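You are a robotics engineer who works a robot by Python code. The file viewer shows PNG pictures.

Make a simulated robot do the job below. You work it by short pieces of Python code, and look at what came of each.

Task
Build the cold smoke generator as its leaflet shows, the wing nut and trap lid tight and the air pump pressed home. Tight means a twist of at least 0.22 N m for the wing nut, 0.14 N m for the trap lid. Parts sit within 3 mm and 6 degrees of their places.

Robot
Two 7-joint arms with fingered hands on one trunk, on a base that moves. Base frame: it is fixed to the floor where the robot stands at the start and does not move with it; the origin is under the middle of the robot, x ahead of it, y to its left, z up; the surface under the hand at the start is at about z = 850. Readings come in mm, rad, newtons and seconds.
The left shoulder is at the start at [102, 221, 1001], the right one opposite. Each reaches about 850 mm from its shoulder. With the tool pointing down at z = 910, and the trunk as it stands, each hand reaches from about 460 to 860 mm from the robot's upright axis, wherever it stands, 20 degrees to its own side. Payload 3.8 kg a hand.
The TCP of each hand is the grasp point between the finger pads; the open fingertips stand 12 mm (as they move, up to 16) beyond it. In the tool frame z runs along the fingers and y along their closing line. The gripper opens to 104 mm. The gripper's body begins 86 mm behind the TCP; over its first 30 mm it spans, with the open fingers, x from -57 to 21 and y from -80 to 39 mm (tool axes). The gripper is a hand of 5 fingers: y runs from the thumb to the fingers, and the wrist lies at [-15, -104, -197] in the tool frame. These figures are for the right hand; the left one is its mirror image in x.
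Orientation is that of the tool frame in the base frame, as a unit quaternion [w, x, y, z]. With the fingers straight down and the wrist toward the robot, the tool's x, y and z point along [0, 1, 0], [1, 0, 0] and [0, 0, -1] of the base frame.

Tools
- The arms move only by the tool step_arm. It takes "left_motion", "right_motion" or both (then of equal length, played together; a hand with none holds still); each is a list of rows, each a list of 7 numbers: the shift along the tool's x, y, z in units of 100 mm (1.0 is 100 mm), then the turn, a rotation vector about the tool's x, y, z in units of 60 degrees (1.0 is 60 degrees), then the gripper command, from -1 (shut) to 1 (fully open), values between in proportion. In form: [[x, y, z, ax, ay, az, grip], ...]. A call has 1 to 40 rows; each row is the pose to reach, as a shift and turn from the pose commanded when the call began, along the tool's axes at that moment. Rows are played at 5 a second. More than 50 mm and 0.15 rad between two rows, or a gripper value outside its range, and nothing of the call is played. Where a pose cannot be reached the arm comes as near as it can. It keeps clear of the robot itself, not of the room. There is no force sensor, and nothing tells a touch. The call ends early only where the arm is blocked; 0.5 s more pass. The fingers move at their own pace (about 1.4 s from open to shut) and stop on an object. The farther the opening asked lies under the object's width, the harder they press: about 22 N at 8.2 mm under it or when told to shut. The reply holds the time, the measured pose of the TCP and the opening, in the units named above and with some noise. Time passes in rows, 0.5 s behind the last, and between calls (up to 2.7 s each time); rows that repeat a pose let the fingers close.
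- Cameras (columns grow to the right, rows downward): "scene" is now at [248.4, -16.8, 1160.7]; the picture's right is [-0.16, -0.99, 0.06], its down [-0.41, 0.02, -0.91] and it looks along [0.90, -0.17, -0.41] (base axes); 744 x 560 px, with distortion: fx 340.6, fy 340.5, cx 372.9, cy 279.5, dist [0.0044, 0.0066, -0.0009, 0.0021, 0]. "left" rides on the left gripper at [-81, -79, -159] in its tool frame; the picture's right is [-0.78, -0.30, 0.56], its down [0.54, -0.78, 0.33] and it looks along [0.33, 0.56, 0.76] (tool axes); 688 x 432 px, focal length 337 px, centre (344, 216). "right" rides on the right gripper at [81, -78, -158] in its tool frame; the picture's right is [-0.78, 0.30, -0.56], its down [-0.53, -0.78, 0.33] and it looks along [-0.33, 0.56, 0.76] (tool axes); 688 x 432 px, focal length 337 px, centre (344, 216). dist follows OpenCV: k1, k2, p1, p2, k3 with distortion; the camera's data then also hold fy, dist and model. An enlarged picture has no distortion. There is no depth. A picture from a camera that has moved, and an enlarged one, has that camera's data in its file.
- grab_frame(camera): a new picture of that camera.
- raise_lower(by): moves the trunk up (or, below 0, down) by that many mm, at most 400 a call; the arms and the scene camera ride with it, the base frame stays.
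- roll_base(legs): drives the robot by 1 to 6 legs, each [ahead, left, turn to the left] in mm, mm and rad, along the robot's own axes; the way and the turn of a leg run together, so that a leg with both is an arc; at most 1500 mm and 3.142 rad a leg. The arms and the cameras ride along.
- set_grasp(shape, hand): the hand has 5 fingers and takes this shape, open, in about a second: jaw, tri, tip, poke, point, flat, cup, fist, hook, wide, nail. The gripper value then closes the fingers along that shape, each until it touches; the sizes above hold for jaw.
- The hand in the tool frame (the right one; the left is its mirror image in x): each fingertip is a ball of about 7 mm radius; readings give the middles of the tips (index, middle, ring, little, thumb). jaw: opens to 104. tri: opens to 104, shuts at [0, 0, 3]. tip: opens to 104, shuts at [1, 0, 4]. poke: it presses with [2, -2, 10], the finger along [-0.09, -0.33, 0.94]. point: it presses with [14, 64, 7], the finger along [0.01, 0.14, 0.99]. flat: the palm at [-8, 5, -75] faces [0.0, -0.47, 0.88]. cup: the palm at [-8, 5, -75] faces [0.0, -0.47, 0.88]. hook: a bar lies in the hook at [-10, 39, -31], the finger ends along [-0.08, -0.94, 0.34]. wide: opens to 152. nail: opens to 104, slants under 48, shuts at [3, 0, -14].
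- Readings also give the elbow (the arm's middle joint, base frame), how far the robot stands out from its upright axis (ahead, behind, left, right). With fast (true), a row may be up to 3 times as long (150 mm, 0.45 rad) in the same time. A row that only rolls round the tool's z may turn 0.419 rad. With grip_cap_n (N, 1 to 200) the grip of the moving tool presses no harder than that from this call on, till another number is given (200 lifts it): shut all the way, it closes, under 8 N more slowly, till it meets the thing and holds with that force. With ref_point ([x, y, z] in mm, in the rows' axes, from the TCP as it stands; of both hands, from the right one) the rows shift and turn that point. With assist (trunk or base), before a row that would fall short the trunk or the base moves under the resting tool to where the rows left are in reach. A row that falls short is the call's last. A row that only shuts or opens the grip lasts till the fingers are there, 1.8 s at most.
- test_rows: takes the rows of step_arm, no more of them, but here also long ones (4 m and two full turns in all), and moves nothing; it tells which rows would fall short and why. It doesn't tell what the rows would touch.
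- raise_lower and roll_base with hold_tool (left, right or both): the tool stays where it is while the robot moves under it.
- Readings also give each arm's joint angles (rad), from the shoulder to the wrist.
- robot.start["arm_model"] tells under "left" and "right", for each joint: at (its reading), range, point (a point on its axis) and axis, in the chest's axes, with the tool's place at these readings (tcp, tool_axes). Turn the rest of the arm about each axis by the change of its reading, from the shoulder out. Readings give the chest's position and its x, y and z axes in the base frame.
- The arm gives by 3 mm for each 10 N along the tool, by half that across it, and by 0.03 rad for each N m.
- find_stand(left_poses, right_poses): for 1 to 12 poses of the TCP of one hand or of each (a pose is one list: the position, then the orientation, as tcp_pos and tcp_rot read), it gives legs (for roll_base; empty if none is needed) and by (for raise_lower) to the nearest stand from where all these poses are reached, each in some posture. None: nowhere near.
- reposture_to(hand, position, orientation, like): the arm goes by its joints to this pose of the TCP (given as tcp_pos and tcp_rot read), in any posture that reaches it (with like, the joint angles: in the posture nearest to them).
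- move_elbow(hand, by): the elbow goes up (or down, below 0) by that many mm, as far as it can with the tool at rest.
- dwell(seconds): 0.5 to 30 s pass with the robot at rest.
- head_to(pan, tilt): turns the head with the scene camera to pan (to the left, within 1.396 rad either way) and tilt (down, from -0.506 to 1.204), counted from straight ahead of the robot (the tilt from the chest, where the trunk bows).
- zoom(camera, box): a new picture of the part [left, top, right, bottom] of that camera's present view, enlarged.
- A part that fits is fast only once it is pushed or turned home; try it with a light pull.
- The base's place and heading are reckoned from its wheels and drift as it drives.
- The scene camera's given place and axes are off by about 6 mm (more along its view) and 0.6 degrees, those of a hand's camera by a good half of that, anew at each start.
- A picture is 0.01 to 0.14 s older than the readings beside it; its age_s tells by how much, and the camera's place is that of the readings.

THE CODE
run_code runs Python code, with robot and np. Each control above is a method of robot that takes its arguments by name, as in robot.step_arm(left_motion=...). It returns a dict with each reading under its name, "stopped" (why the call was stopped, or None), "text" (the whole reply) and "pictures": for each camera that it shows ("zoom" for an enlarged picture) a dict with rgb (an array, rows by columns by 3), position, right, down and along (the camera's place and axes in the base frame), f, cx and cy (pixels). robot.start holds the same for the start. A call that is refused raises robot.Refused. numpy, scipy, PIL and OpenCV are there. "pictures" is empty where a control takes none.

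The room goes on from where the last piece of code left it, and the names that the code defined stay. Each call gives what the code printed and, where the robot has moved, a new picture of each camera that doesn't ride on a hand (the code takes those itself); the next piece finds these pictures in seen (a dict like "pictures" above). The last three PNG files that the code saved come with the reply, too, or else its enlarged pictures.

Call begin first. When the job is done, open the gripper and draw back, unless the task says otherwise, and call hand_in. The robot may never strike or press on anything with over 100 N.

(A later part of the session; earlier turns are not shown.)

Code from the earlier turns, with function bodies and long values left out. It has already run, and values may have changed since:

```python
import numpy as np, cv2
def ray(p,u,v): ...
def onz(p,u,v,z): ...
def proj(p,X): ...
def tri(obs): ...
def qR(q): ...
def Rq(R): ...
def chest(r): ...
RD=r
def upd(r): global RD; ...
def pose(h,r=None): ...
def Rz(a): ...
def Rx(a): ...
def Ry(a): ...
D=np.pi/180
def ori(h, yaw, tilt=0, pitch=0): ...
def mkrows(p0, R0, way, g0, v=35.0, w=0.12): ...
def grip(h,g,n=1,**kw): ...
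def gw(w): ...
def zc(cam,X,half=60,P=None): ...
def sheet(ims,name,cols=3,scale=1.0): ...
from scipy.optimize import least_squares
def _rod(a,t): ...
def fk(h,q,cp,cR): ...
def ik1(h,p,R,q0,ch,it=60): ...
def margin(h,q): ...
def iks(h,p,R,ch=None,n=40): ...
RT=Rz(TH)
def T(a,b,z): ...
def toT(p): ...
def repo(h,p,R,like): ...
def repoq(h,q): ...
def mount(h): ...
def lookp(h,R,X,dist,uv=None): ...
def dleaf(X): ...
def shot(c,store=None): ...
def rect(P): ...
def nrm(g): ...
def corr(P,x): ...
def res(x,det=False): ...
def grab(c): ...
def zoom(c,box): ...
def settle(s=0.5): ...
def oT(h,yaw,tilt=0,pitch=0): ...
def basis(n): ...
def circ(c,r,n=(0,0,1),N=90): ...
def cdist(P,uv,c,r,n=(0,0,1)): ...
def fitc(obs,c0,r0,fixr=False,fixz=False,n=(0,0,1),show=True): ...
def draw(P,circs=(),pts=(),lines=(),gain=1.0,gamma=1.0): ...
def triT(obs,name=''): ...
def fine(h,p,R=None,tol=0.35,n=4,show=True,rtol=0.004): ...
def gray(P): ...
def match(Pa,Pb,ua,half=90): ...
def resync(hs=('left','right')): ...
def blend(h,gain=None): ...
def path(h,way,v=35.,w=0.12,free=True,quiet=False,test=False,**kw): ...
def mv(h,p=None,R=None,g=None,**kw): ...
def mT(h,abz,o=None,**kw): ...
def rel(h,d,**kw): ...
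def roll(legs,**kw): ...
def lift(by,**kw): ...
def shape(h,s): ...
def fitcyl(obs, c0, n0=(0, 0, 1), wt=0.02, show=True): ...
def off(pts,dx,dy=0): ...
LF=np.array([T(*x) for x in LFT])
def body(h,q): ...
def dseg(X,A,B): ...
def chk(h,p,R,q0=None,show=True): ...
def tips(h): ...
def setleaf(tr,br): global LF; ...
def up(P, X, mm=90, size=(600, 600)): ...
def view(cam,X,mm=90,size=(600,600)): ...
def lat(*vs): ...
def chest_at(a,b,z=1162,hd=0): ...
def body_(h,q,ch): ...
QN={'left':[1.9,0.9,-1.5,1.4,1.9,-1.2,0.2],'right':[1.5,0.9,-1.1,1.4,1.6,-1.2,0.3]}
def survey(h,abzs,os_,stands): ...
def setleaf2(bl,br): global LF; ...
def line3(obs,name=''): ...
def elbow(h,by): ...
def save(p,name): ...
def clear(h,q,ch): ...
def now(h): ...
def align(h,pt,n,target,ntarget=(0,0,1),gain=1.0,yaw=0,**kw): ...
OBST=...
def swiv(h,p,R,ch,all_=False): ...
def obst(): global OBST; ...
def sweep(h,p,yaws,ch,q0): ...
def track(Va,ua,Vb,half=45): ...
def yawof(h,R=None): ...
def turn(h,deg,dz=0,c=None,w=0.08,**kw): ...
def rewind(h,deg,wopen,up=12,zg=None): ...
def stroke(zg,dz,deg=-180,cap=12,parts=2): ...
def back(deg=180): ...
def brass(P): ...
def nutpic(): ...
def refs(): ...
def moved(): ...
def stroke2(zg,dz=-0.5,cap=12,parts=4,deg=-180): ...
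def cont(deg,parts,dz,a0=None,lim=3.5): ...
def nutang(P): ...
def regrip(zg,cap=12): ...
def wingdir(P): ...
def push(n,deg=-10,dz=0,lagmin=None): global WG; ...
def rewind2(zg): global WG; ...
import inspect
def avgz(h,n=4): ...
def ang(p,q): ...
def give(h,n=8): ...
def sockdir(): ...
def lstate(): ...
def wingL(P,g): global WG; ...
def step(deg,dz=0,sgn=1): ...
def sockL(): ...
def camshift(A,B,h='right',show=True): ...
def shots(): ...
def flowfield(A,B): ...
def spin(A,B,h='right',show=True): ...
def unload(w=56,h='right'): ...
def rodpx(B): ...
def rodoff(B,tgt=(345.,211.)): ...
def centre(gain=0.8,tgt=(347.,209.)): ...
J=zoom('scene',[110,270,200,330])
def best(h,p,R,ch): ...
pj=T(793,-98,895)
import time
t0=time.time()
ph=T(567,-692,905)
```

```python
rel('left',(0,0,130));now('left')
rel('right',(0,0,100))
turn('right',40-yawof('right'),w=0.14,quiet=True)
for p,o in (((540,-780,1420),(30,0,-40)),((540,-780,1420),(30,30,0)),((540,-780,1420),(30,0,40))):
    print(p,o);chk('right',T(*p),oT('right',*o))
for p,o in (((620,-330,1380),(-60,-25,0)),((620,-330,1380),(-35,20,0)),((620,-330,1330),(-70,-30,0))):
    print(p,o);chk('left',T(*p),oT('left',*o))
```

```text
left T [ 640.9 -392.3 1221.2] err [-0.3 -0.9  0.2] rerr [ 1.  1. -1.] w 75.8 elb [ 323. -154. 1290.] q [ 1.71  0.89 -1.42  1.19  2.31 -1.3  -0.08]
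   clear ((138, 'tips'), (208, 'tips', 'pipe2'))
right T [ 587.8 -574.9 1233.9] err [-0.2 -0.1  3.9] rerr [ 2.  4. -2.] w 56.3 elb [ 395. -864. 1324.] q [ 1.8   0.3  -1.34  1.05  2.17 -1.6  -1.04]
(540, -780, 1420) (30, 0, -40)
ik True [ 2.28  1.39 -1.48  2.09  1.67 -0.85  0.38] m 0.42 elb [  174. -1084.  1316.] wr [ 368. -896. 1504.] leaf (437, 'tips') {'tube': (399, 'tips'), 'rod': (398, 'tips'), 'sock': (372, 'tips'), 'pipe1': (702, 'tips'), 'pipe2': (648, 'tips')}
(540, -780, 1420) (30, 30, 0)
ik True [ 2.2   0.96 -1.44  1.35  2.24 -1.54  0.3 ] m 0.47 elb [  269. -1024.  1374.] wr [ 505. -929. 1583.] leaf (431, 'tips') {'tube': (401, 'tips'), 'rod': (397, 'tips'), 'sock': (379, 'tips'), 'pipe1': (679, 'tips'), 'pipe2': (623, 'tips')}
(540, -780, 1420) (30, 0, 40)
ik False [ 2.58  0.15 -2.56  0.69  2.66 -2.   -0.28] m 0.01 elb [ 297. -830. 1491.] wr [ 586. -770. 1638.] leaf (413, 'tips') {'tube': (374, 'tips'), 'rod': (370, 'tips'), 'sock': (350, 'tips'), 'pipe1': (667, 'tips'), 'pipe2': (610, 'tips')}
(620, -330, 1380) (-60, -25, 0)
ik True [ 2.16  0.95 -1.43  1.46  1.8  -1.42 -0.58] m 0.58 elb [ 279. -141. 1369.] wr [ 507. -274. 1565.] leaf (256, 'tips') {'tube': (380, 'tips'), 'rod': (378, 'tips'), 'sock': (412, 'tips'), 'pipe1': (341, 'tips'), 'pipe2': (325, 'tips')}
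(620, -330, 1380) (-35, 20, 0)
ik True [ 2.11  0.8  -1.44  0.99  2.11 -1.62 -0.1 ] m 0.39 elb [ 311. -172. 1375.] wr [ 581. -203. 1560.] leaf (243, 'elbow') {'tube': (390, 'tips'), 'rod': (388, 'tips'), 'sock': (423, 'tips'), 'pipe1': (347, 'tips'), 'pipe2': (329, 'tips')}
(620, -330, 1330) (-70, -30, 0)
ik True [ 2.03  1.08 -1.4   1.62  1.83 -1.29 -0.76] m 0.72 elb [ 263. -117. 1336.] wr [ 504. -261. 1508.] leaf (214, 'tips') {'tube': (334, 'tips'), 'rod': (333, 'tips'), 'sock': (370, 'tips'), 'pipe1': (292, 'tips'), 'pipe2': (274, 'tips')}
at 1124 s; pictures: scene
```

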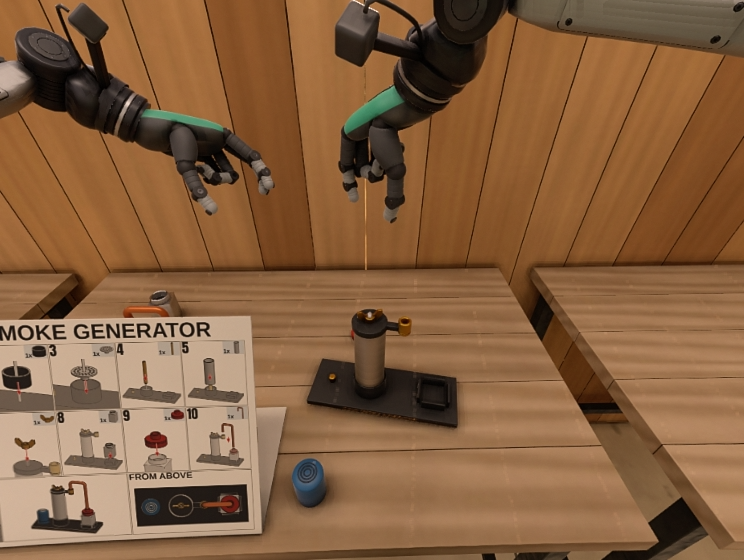

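```python
mT('right',(560,-800,1440),(30,0,-30));mT('left',(660,-330,1380),(-65,-28,0))
now('left');now('right')
def drive(a,b,hd=0):
    x,y,th=RD['robot x, y, heading'];t=T(a,b,0);d=Rz(-th)@np.array([t[0]-x,t[1]-y,0]);return d[0],d[1],0.317+hd*D-th
dx,dy,dt=drive(40,-60,-8);print(dx,dy,dt)
roll([[dx,0,0],[0,dy,0]])
now('left');now('right')
```

```text
right T [ 560.3 -801.6 1444.1] err [ 0.3 -1.6  4.1] rerr [3. 0. 2.] w 56.3 elb [  215. -1064.  1346.] q [ 2.26  1.22 -1.4   1.81  1.79 -1.1   0.23]
left T [ 661.4 -329.8 1379.9] err [ 1.4  0.2 -0.1] rerr [ 5. -3. -3.] w 75.8 elb [ 298. -159. 1375.] q [ 2.12  0.86 -1.43  1.3   1.82 -1.38 -0.77]
   clear ((247, 'elbow'), (326, 'tips', 'pipe2'))
   clear ((475, 'tips'), (410, 'tips', 'sock'))
-57.24645714241611 517.921977062261 -0.13362634015954636
robot T [ 32.295 -54.902   0.311] [607.0, 370.0, 491.0, 552.0]
   clear ((321, 'tips'), (461, 'tips', 'pipe1'))
   clear ((288, 'tips'), (398, 'tips', 'pipe2'))
at 1133 s; pictures: scene
```

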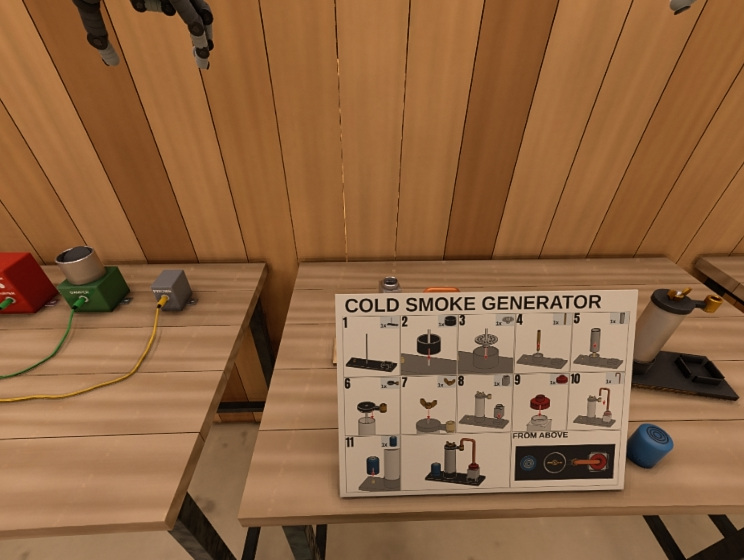

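```python
S=grab('scene')
bl=onz(S,341,497,853);br=onz(S,622,491,853);print(toT(bl),toT(br),toT(onz(S,336,294,1130)),toT(onz(S,637,290,1130)))
print('left table corner',toT(onz(S,168,520,850)))
upd(robot.head_to(pan=0,tilt=1.2));S=grab('scene')
save(draw(S,gamma=0.6,lines=[(T(a,-400,0),T(a,400,0)) for a in (300,400)]),'a.png')
```

```text
[345.856  -6.853 853.   ] [ 356.221 -424.456  853.   ] [ 477.821   -4.317 1130.   ] [ 488.823 -401.106 1130.   ]
left table corner [318.907 233.709 850.   ]
at 1134 s; pictures: scene, a.png
```

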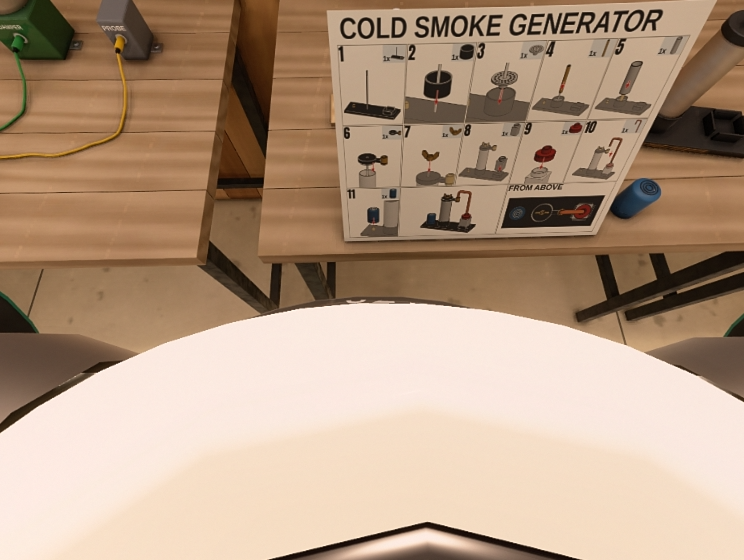

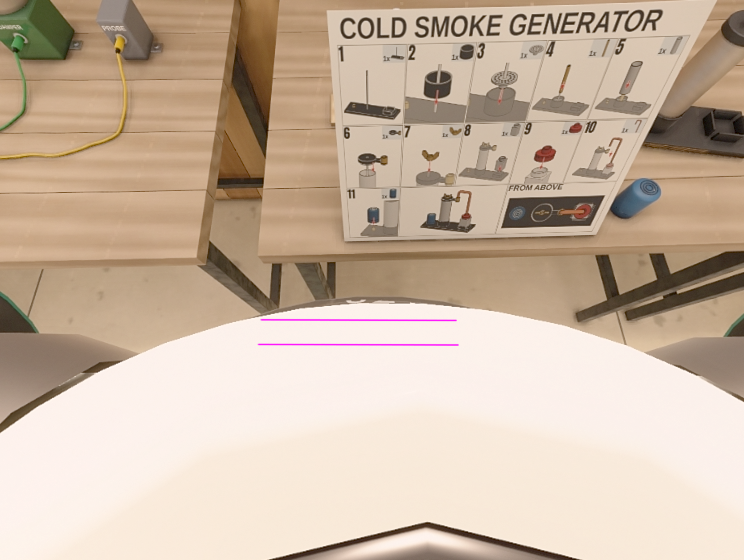

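```python
upd(robot.head_to(pan=0,tilt=0.5))
setleaf2(bl,br)
lift(-165);now('left');now('right')
print(toT(pose('left')[0]),toT(pose('right')[0]))
for p in ((700,0,1120),(760,-70,1020),(783,-90,960),(783,-90,895)):
    chk('left',T(*p),oT('left',-82,-33))
```

```text
[[ 476.   -4. 1130.]
 [ 486. -421. 1130.]
 [ 356. -424.  853.]
 [ 346.   -7.  853.]]
chest [  65.087  -54.715 1097.4  ] [0.9301, 0.3029, -0.2077] [-172.0, 285.0]
   clear ((222, 'palm'), (363, 'tips', 'pipe1'))
   clear ((124, 'tips'), (254, 'tips', 'pipe2'))
[ 600.76   196.419 1218.2  ] [ 502.589 -273.493 1281.5  ]
ik True [ 1.73  0.37 -0.81  1.28  1.28 -1.41 -0.85] m 0.59 elb [ 385.  252. 1094.] wr [ 591.   90. 1294.] leaf (85, 'cam') {'tube': (509, 'tips'), 'rod': (530, 'tips'), 'sock': (578, 'tips'), 'pipe1': (146, 'tips'), 'pipe2': (146, 'tips')}
ik True [ 1.65  0.15 -0.91  0.97  1.18 -1.17 -0.96] m 0.56 elb [ 396.  188. 1069.] wr [ 651.   20. 1194.] leaf (79, 'fore') {'tube': (441, 'palm'), 'rod': (464, 'palm'), 'sock': (511, 'palm'), 'pipe1': (97, 'palm'), 'pipe2': (97, 'palm')}
ik True [ 1.6   0.05 -0.93  0.79  1.17 -1.04 -1.06] m 0.45 elb [ 396.  157. 1055.] wr [ 675.    0. 1134.] leaf (68, 'fore') {'tube': (424, 'palm'), 'rod': (451, 'palm'), 'sock': (497, 'palm'), 'pipe1': (97, 'cam'), 'pipe2': (97, 'cam')}
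ik True [ 1.49  0.06 -0.96  0.8   1.14 -0.95 -1.09] m 0.47 elb [ 390.  160. 1023.] wr [ 675.    0. 1069.] leaf (79, 'fore') {'tube': (424, 'palm'), 'rod': (451, 'palm'), 'sock': (500, 'palm'), 'pipe1': (97, 'cam'), 'pipe2': (106, 'cam')}
at 1138 s; pictures: scene
```

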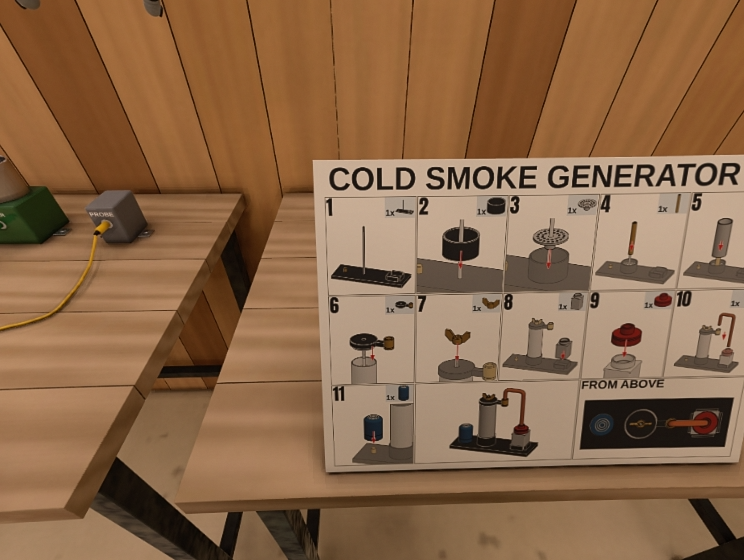

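```python
mT('left',(720,90,1160),(-82,-33,0));now('left')
mT('left',(750,10,1080),(-82,-33,0));now('left')
JC=T(785,-90,900)
F1=grab('left');V1=view('left',JC,110,(700,700))
mT('left',(775,-70,1010),(-82,-33,0));now('left')
F2=grab('left');V2=view('left',JC,110,(700,700))
sheet([draw(F1),draw(F2)],'a.png',2,1);sheet([draw(V1,gamma=0.7),draw(V2,gamma=0.7)],'b.png',2,1)
```

```text
!! resync; err [ 0.9  1.4 -7.5] [ 0.001  0.006 -0.004] 
left T [ 720.9   91.4 1152.5] err [ 0.9  1.4 -7.5] rerr [ 1.  6. -4.] w 75.8 elb [ 379.  274. 1117.] q [ 1.8   0.44 -0.72  1.08  1.35 -1.52 -1.07]
   clear ((176, 'cam'), (256, 'tips', 'pipe1'))
left T [ 750.3    9.7 1080.8] err [ 0.3 -0.3  0.8] rerr [1. 1. 2.] w 75.8 elb [ 389.  232. 1085.] q [ 1.7   0.3  -0.79  1.06  1.24 -1.34 -1.02]
   clear ((103, 'cam'), (169, 'palm', 'pipe1'))
left T [ 774.3  -71.5 1012.6] err [-0.7 -1.5  2.6] rerr [4. 1. 5.] w 75.8 elb [ 398.  172. 1073.] q [ 1.65  0.09 -0.86  0.87  1.14 -1.17 -1.02]
   clear ((74, 'fore'), (105, 'palm', 'pipe1'))
at 1143 s; pictures: scene, a.png, b.png
```

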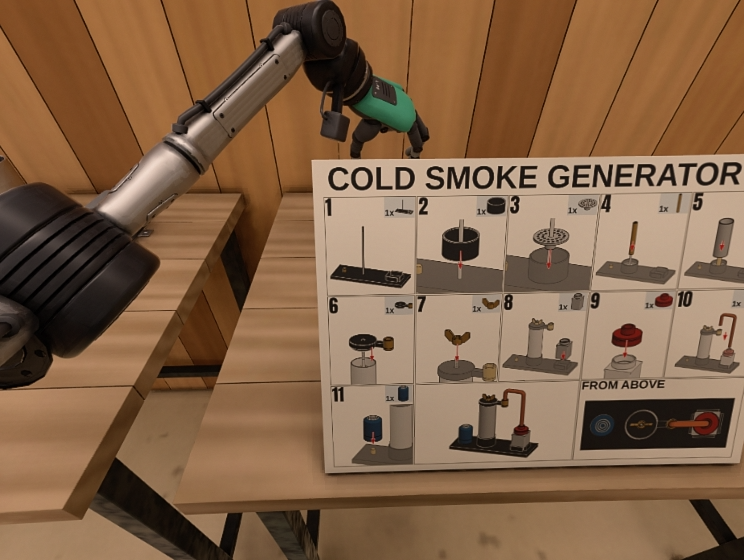

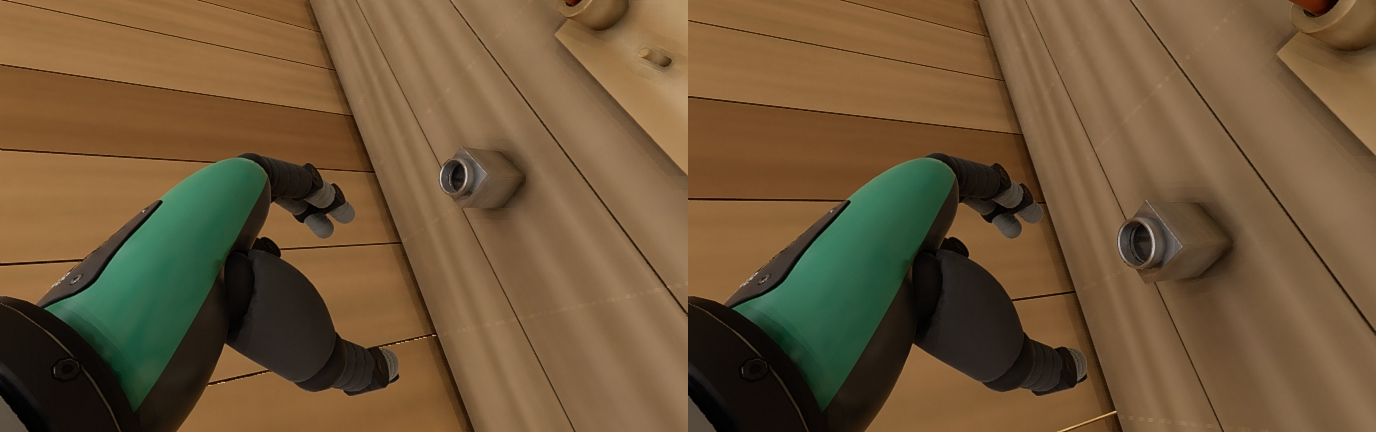

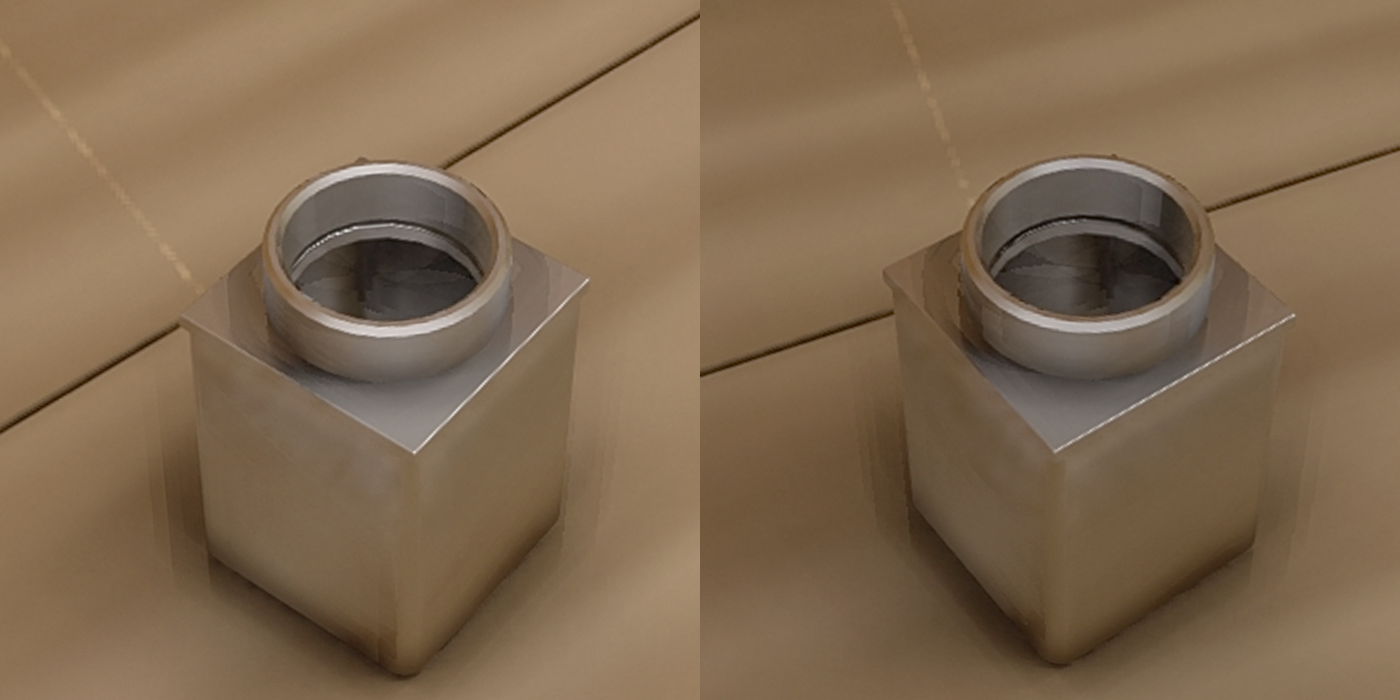

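```python
def jarpts(x):
    a,b,yw,s,h=x[:5];R=RT@Rz(yw*D);c=T(a,b,0)
    f=lambda i,j,z,k=0:c+R@np.array([i*(s/2-k),j*(s/2-k),0])+[0,0,z]
    return dict(L=f(1,1,850+h),N=f(-1,1,850+h),R=f(-1,-1,850+h),F=f(1,-1,850+h),Nb=f(-1,1,850,1.0))
ob=[(V1,dict(L=(179,319),N=(413,453),R=(589,279),F=(362,156),Nb=(405,677))),(V2,dict(L=(183,270),N=(356,451),R=(596,314),F=(414,154),Nb=(358,665)))]
for obs in ([ob[0]],[ob[1]],ob):
    s=least_squares(lambda x:np.concatenate([proj(P,jarpts(x)[k][None])[0]-uv for P,d in obs for k,uv in d.items()]),[785,-90,8,46,54]);print(s.x.round(1),np.abs(s.fun).max().round(1))
JX=s.x
nk,_=fitc([(V2,[(264,245),(300,185),(390,158),(480,186),(514,245),(480,305),(390,333),(300,305)])],T(JX[0],JX[1],917),19,fixz=True)
for z in (913,915,917,919): print(z,toT(onz(V2,389,240,z)).round(1),toT(onz(V1,387,243,z)).round(1))
```

```text
[783.8 -96.1  13.1  45.3  58.9] 3.7
[786.5 -96.9  13.4  45.5  59. ] 1.0
[784.8 -96.4  13.2  45.2  59.5] 10.1
circle T [789.14 -98.26 917.  ] dia 37.96 rms 0.10
913 [ 793.1 -100.1  913. ] [ 789.8 -101.2  913. ]
915 [791.2 -99.2 915. ] [ 788.2 -100.   915. ]
917 [789.4 -98.3 917. ] [786.7 -98.7 917. ]
919 [787.5 -97.5 919. ] [785.2 -97.4 919. ]
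at 1143 s; pictures: none, as the robot has not moved
```

```python
Rj=oT('left',-76.7,-33,0);JG=T(786,-96.8,895)
pg=JG-Rj@np.array([0,0,3.7])
grip('left',gw(72))
mv('left',pg+[0,0,60],Rj);now('left')
V3=view('left',T(786,-97,905),130,(800,700))
save(draw(V3,gamma=0.7,pts=list(jarpts([786,-96.8,13.3,45.5,59]).values())+list(tips('left')[[0,1,4]])),'a.png')
```

```text
left w 71.6 [[-9.0, 42.7, 4.4], [8.0, 43.4, 3.8], [25.2, -7.2, -55.3], [35.9, -7.8, -62.0], [-0.5, -43.3, 2.9]] [758.3, 173.4, 1012.4]
left T [786.2 -98.7 961.6] err [ 2.2 -1.4  3.5] rerr [ 3.  5. -1.] w 72.4 elb [ 396.  148. 1057.] q [ 1.62  0.02 -0.95  0.79  1.07 -1.03 -0.92]
   clear ((57, 'fore'), (74, 'cam', 'pipe1'))
at 1144 s; pictures: scene, a.png
```

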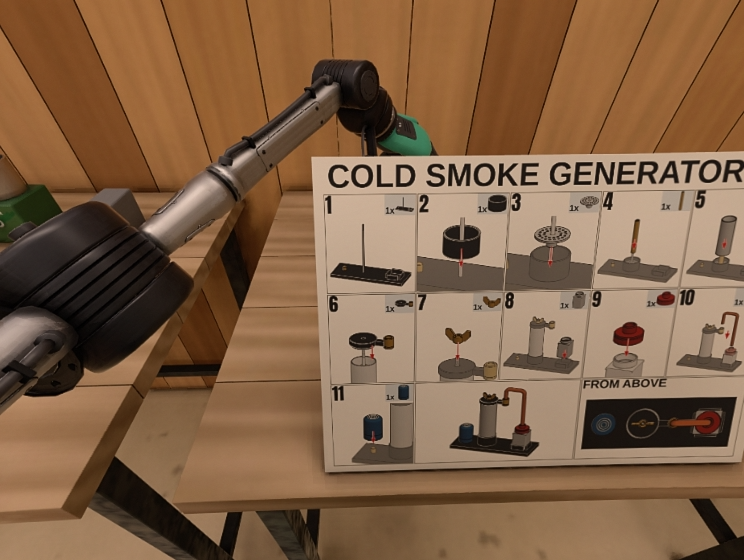

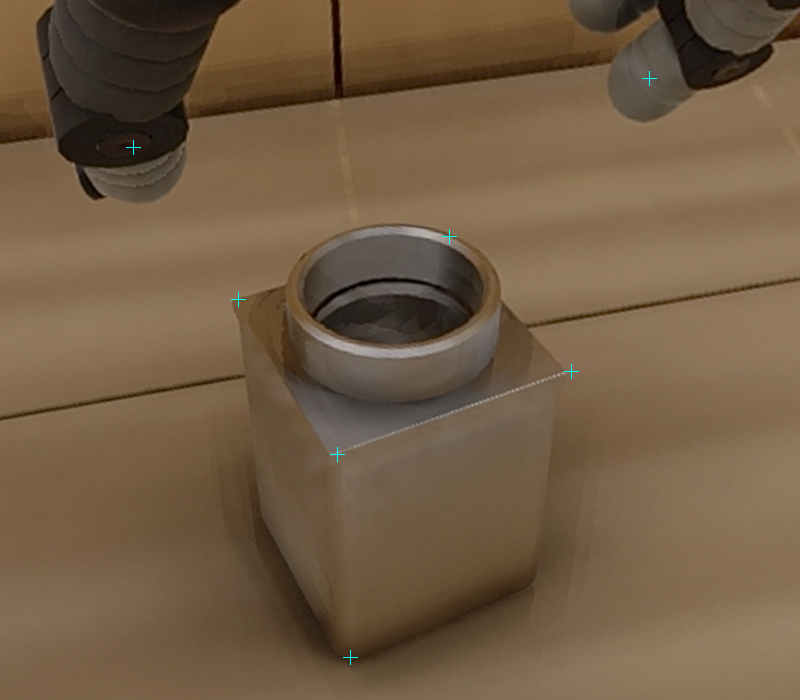

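```python
mv('left',pg+T(0,1,-1.5),v=12);now('left')
a_=view('left',T(786,-97,895),130,(700,700))
grip('left',gw(50));grip('left',-1,grip_cap_n=14);settle(0.5)
b_=view('left',T(786,-97,895),130,(700,700))
rel('left',(0,0,25),v=8)
print(RD['left_fingertips'],RD['left_gripper_width'])
c_=view('left',T(786,-97,920),130,(700,700))
sheet([draw(i,gamma=0.7) for i in (a_,b_,c_)],'a.png',3,0.75)
```

```text
left T [784.6 -96.1 895.8] err [ 0.6  0.2 -0.8] rerr [-2.  4. -2.] w 72.4 elb [ 390.  155. 1023.] q [ 1.5   0.04 -0.97  0.82  1.03 -0.94 -0.93]
   clear ((71, 'fore'), (76, 'cam', 'pipe1'))
left w 48.6 [[-8.3, 31.2, 3.6], [8.9, 31.6, 4.2], [25.2, -7.2, -55.3], [36.3, -8.5, -61.9], [0.6, -32.2, 2.3]] [775.5, 153.3, 896.2]
left w 39.8 [[-9.6, 27.0, 4.3], [9.4, 26.7, 3.8], [25.1, -7.5, -61.6], [35.5, -7.8, -66.7], [0.3, -27.2, 3.4]] [775.6, 153.3, 895.9]
left T [784.1 -95.8 923. ] err [-0.1  0.4  1.6] rerr [ 0.  1. -1.] w 39.4 elb [ 396.  154. 1033.] q [ 1.54  0.05 -0.96  0.84  1.04 -0.99 -0.91]
[[-9.6, 27.0, 4.3], [9.4, 26.7, 3.8], [25.8, -5.1, -65.6], [35.9, -6.4, -71.2], [0.0, -28.3, 3.3]] 39.4
at 1150 s; pictures: scene, a.png
```

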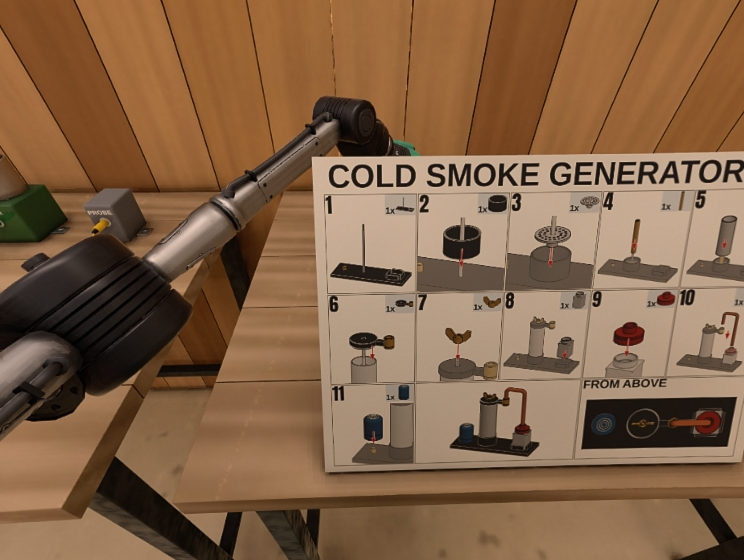

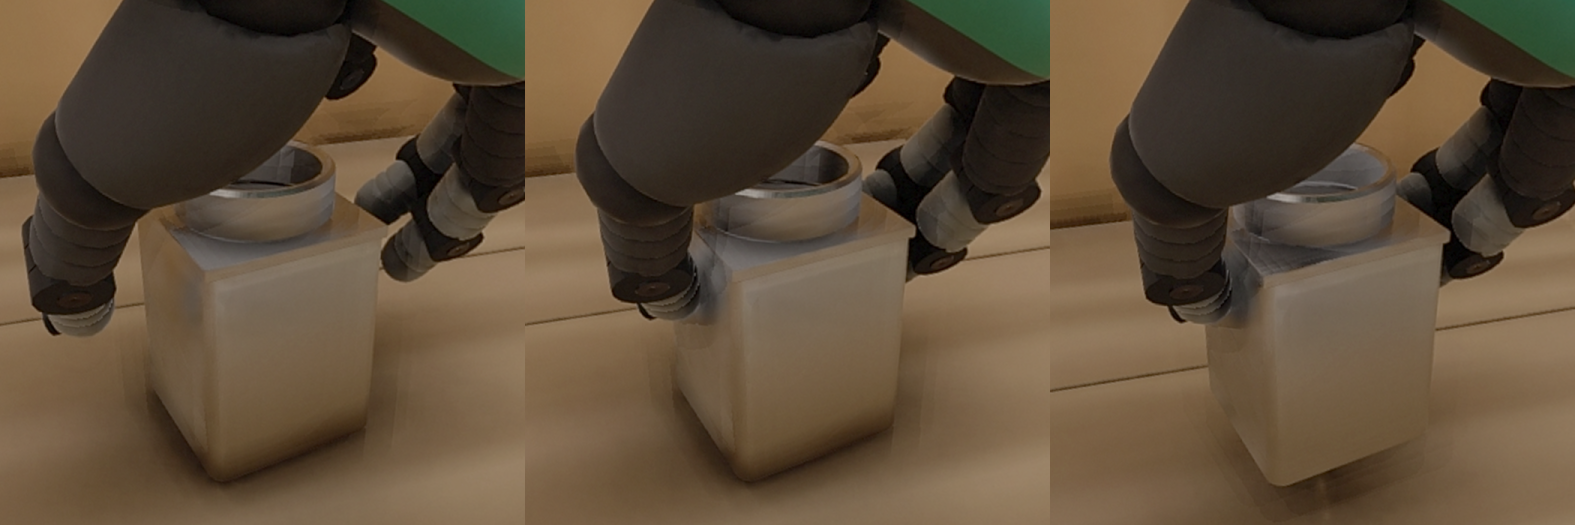

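```python
JT=Rj.T@(T(786,-96.8,850)-(pg+T(0,1,-1.5)));JR=Rj.T@RT@Rz(13.3*D);print(JT)
JREF=zoom('left',[330,120,570,330])
mT('left',(775,-60,1010),Rj,v=20);now('left')
mT('left',(750,20,1090),Rj,v=25);now('left')
mT('left',(700,120,1200),oT('left',-65,-33,0),v=25);now('left')
lift(150);now('left');now('right');print(toT(pose('left')[0]),toT(pose('right')[0]),RD['left_gripper_width'])
J2=zoom('left',[330,120,570,330])
sheet([draw(JREF,gamma=0.7),draw(J2,gamma=0.7)],'a.png',2,0.8)
```

```text
[-23.885   0.973  40.057]
left T [ 775.2  -59.7 1009.9] err [ 0.2  0.3 -0.1] rerr [-1.  3. -3.] w 39.4 elb [ 397.  185. 1070.] q [ 1.66  0.14 -0.92  0.94  1.12 -1.15 -0.89]
   clear ((79, 'fore'), (112, 'palm', 'pipe1'))
left T [ 749.3   20.7 1089.6] err [-0.7  0.7 -0.4] rerr [ 1.  3. -4.] w 38.9 elb [ 389.  239. 1087.] q [ 1.72  0.32 -0.81  1.1   1.2  -1.35 -0.91]
   clear ((99, 'cam'), (180, 'palm', 'pipe1'))
left T [ 701.   120.7 1199.9] err [ 1.   0.7 -0.1] rerr [-4. -0.  2.] w 38.9 elb [ 368.  287. 1139.] q [ 1.9   0.49 -0.76  1.2   1.21 -1.57 -0.74]
   clear ((181, 'cam'), (299, 'tips', 'pipe1'))
chest [  20.814  -54.609 1251.3  ] [0.9497, 0.3093, -0.0498] [-322.0, 135.0]
   clear ((253, 'elbow'), (395, 'tips', 'pipe1'))
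   clear ((206, 'elbow'), (319, 'elbow', 'tube'))
[ 703.102  121.168 1347.3  ] [ 505.218 -274.46  1426.6  ] 38.4
at 1157 s; pictures: scene, a.png
```

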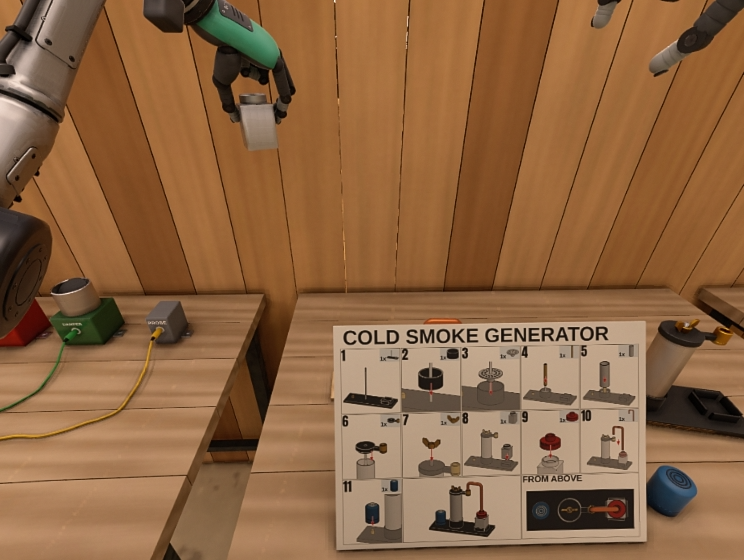

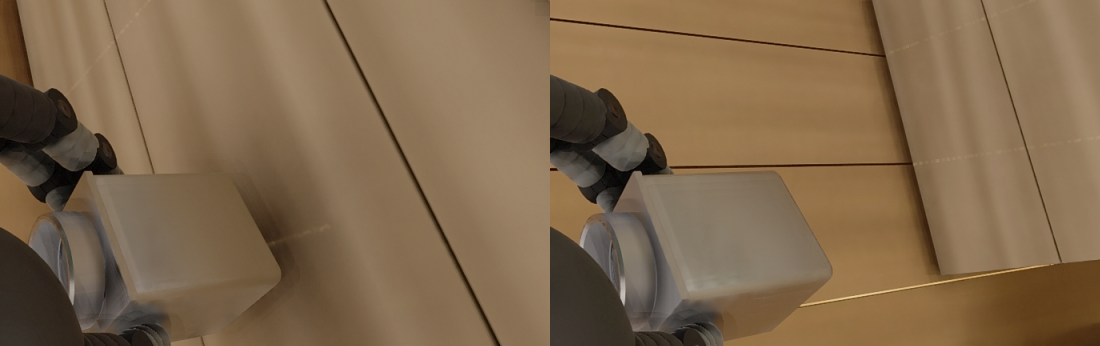

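```python
mT('left',(620,150,1340),oT('left',-40,-33,0),v=25);now('left')
dx,dy,dt=drive(38,-760,0);print(dx,dy,dt)
roll([[0,dy,0]])
upd(robot.head_to(pan=0.15,tilt=0.6))
S1=view('scene',T(575,-620,865),230,(1200,760))
save(draw(S1,gamma=0.5),'a.png');print(RD['left_gripper_width'])
```

```text
left T [ 616.5  148.6 1342.6] err [-3.5 -1.4  2.6] rerr [-0. -3. -6.] w 39.0 elb [ 331.  281. 1252.] q [ 1.54  0.45 -0.57  1.5   0.75 -1.82 -0.37]
   clear ((276, 'elbow'), (406, 'tips', 'pipe1'))
9.870802250340628 -704.9248201765275 0.006000000000000005
robot T [  37.21  -756.596    0.335] [628.0, 370.0, 413.0, 517.0]
39.0
at 1165 s; pictures: scene, a.png
```

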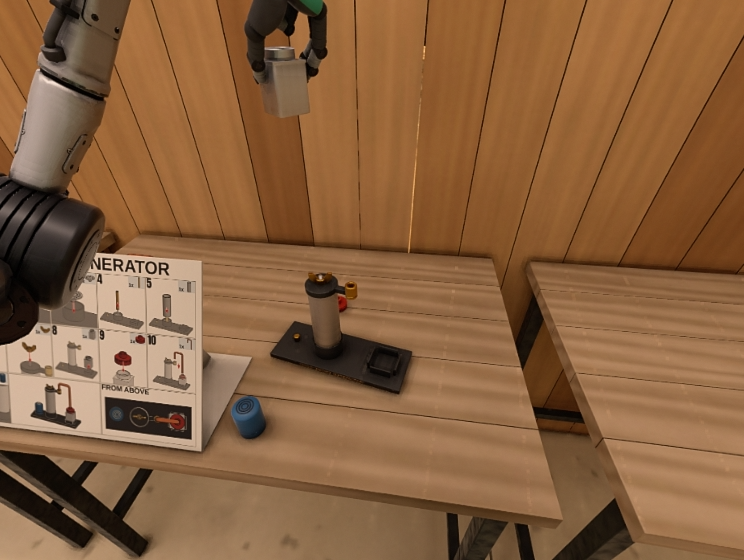

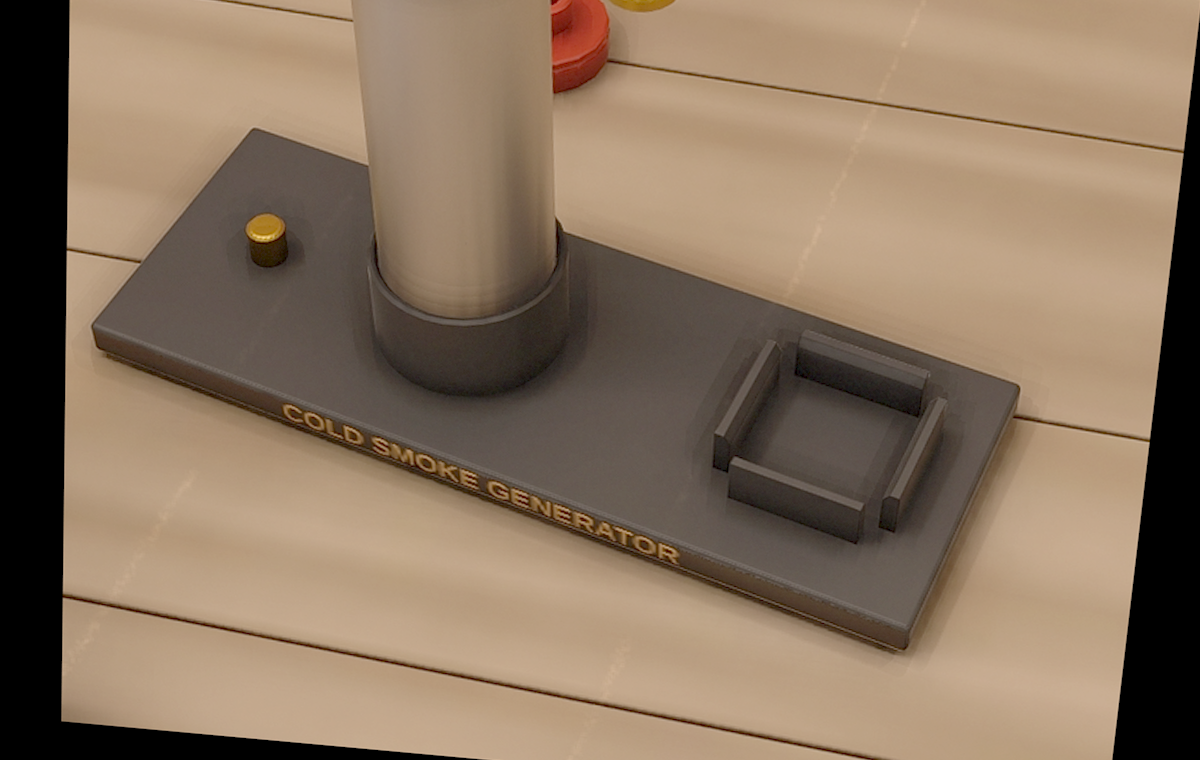

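```python
cs=[toT(onz(S1,*uv,862)) for uv in ((255,127),(91,325),(908,629),(1022,385))];print(np.round(cs,1))
cen=np.mean(cs,0);e=(cs[2]+cs[3]-cs[0]-cs[1]);PA=np.degrees(np.arctan2(e[1],e[0]));print(cen,PA,np.linalg.norm(e)/2,np.linalg.norm(cs[0]+cs[3]-cs[1]-cs[2])/2)
def touv(X): d=toT(X)-cen;return (Rz(-PA*D)@d).round(1)
for nm,uv in dict(fl=(728,497),fr=(858,542),bl=(795,373),br=(921,416),l_o=(713,466),l_i=(726,471),r_i=(880,527),r_o=(894,531),nip=(268,251)).items(): print(nm,touv(onz(S1,*uv,862)))
for z in (875,877,879): print(z,touv(onz(S1,731,462,z)),touv(onz(S1,863,507,z)),touv(onz(S1,266,227,z-2.4)))
cupc,_=fitc([(S1,[(374,335),(400,372),(440,391),(480,394),(520,385),(555,358),(568,330)])],T(588,-575,862),30,fixz=True);print(touv(cupc))
S=grab('scene');print(toT(onz(S,202,451,853)),toT(onz(S,201,261,1130)))
```

```text
[[ 654.9 -478.1  862. ]
 [ 557.6 -460.8  862. ]
 [ 512.  -726.1  862. ]
 [ 609.3 -743.5  862. ]]
[ 583.427 -602.14   862.   ] -99.74874568498579 269.2391262568562 98.81062554617863
fl [ 70.7 -27.9   0. ]
fr [110.9 -27.1   0. ]
bl [70.7 24.7  0. ]
br [111.3  24.9   0. ]
l_o [ 62.2 -19.1   0. ]
l_i [ 66.5 -19.2   0. ]
r_i [114.8 -19.4   0. ]
r_o [118.9 -19.    0. ]
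nip [-101.2    1.4    0. ]
875 [ 70.  -25.2  13. ] [110.2 -24.4  13. ] [-100.9    1.9   10.6]
877 [ 70.5 -26.7  15. ] [110.6 -26.   15. ] [-99.7   0.3  12.6]
879 [ 71.1 -28.3  17. ] [111.  -27.5  17. ] [-98.5  -1.3  14.6]
circle T [ 590.76 -574.34  862.  ] dia 60.93 rms 0.22
[-28.6   2.5   0. ]
[ 358.286 -429.929  853.   ] [ 486.956 -441.245 1130.   ]
at 1165 s; pictures: none, as the robot has not moved
```

```python
setleaf((492,-436),(358,-431))
ROD=np.array([588.3,-574.]);obst();HC=T(568,-691.6,862)
Rp=oT('left',-9.75,-33,0)
def jarto(X,R=None,**kw):
    R=Rp if R is None else R
    return mv('left',np.array(X)-R@JT,R,**kw)
for X in (HC+T(0,-30,330),HC+T(0,-30,130),HC+T(0,0,30)): chk('left',X-Rp@JT,Rp)
jarto(HC+T(0,-30,340),v=25);now('left')
jarto(HC+T(0,-25,180),v=25);now('left')
jarto(HC+T(0,-10,70),v=20);now('left')
L=view('left',HC+[0,0,40],140,(800,700))
save(draw(L,gamma=0.6),'a.png')
```

```text
ik True [ 1.71  0.16 -1.2   1.49  0.72 -1.98  0.59] m 0.02 elb [ 348. -511. 1287.] wr [ 448. -799. 1412.] leaf (161, 'elbow') {'tube': (232, 'tips'), 'rod': (232, 'tips'), 'sock': (204, 'tips')}
ik True [ 1.07  0.15 -1.09  1.62  0.12 -1.88  0.53] m 0.13 elb [ 315. -515. 1111.] wr [ 448. -799. 1212.] leaf (107, 'elbow') {'tube': (117, 'tips'), 'rod': (140, 'palm'), 'sock': (81, 'tips')}
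ik True [ 0.87  0.23 -1.1   1.6  -0.01 -1.7   0.57] m 0.31 elb [ 279. -491. 1063.] wr [ 448. -769. 1112.] leaf (109, 'elbow') {'tube': (73, 'palm'), 'rod': (100, 'palm'), 'sock': (37, 'palm')}
left T [ 566.4 -724.8 1247.2] err [-0.3 -1.6 -1.4] rerr [2. 4. 2.] w 39.1 elb [ 351. -518. 1286.] q [ 1.7   0.14 -1.16  1.46  0.68 -2.02  0.55]
   clear ((160, 'elbow'), (209, 'tips', 'sock'))
left T [ 566.8 -718.6 1089.2] err [ 0.1 -0.4  0.6] rerr [4. 1. 0.] w 39.0 elb [ 347. -481. 1237.] q [ 1.59  0.27 -1.49  1.64  0.71 -1.8   0.85]
   clear ((122, 'elbow'), (84, 'tips', 'sock'))
left T [ 566.6 -703.3  977.8] err [-0.1 -0.1 -0.8] rerr [4. 1. 0.] w 39.0 elb [ 337. -471. 1195.] q [ 1.42  0.31 -1.63  1.63  0.56 -1.65  0.96]
   clear ((106, 'elbow'), (48, 'palm', 'sock'))
at 1171 s; pictures: scene, a.png
```

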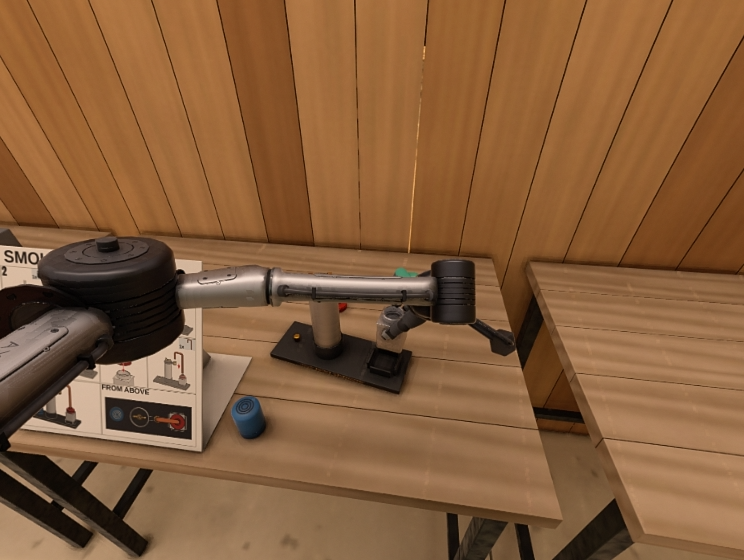

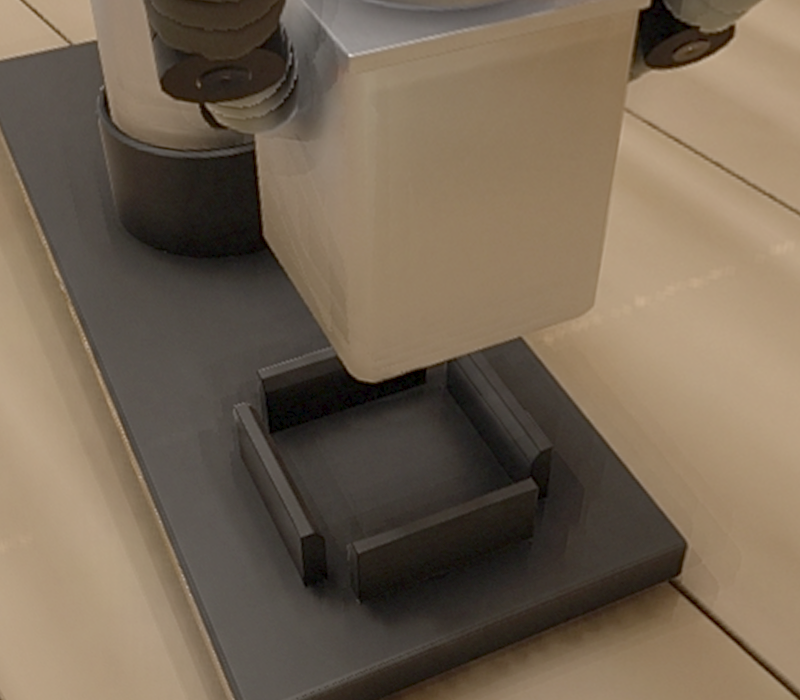

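```python
def boxl(c,R,sx,sy,z0,z1):
    P_=[[c+R@np.array([i*sx,j*sy,z]) for i,j in ((1,1),(1,-1),(-1,-1),(-1,1))] for z in (z0,z1)]
    return [(P_[k][i],P_[k][(i+1)%4]) for k in (0,1) for i in range(4)]+[(P_[0][i],P_[1][i]) for i in range(4)]
def holder(c,yw=-9.75):
    R=RT@Rz(yw*D);out=[]
    for k in range(4):
        Rk=R@Rz(k*np.pi/2);out+=[l for i,l in enumerate(boxl(c+Rk@np.array([26.3,0,0]),Rk,2.1,20.2,0,16)) if i in (0,4,8,9)]
    return out
def jarl(h='left'):
    p,R=pose(h);return boxl(p+R@JT,R@JR,22.7,22.7,0,59)
jarto(HC+T(0,0,25),v=12)
L=view('left',HC+[0,0,35],110,(800,760));S=view('scene',HC+[0,0,35],110,(800,760))
sheet([draw(L,gamma=0.55,lines=holder(HC)+jarl()),draw(S,gamma=0.55,lines=holder(HC)+jarl())],'a.png',2,1)
sheet([draw(L,gamma=0.55),draw(S,gamma=0.55)],'b.png',2,1)
```

```text
left T [ 567.5 -692.4  931. ] err [ 0.8  0.8 -2.6] rerr [-1. -4.  1.] w 39.1 elb [ 333. -467. 1170.] q [ 1.35  0.32 -1.68  1.6   0.48 -1.58  1.  ]
at 1173 s; pictures: scene, a.png, b.png
```

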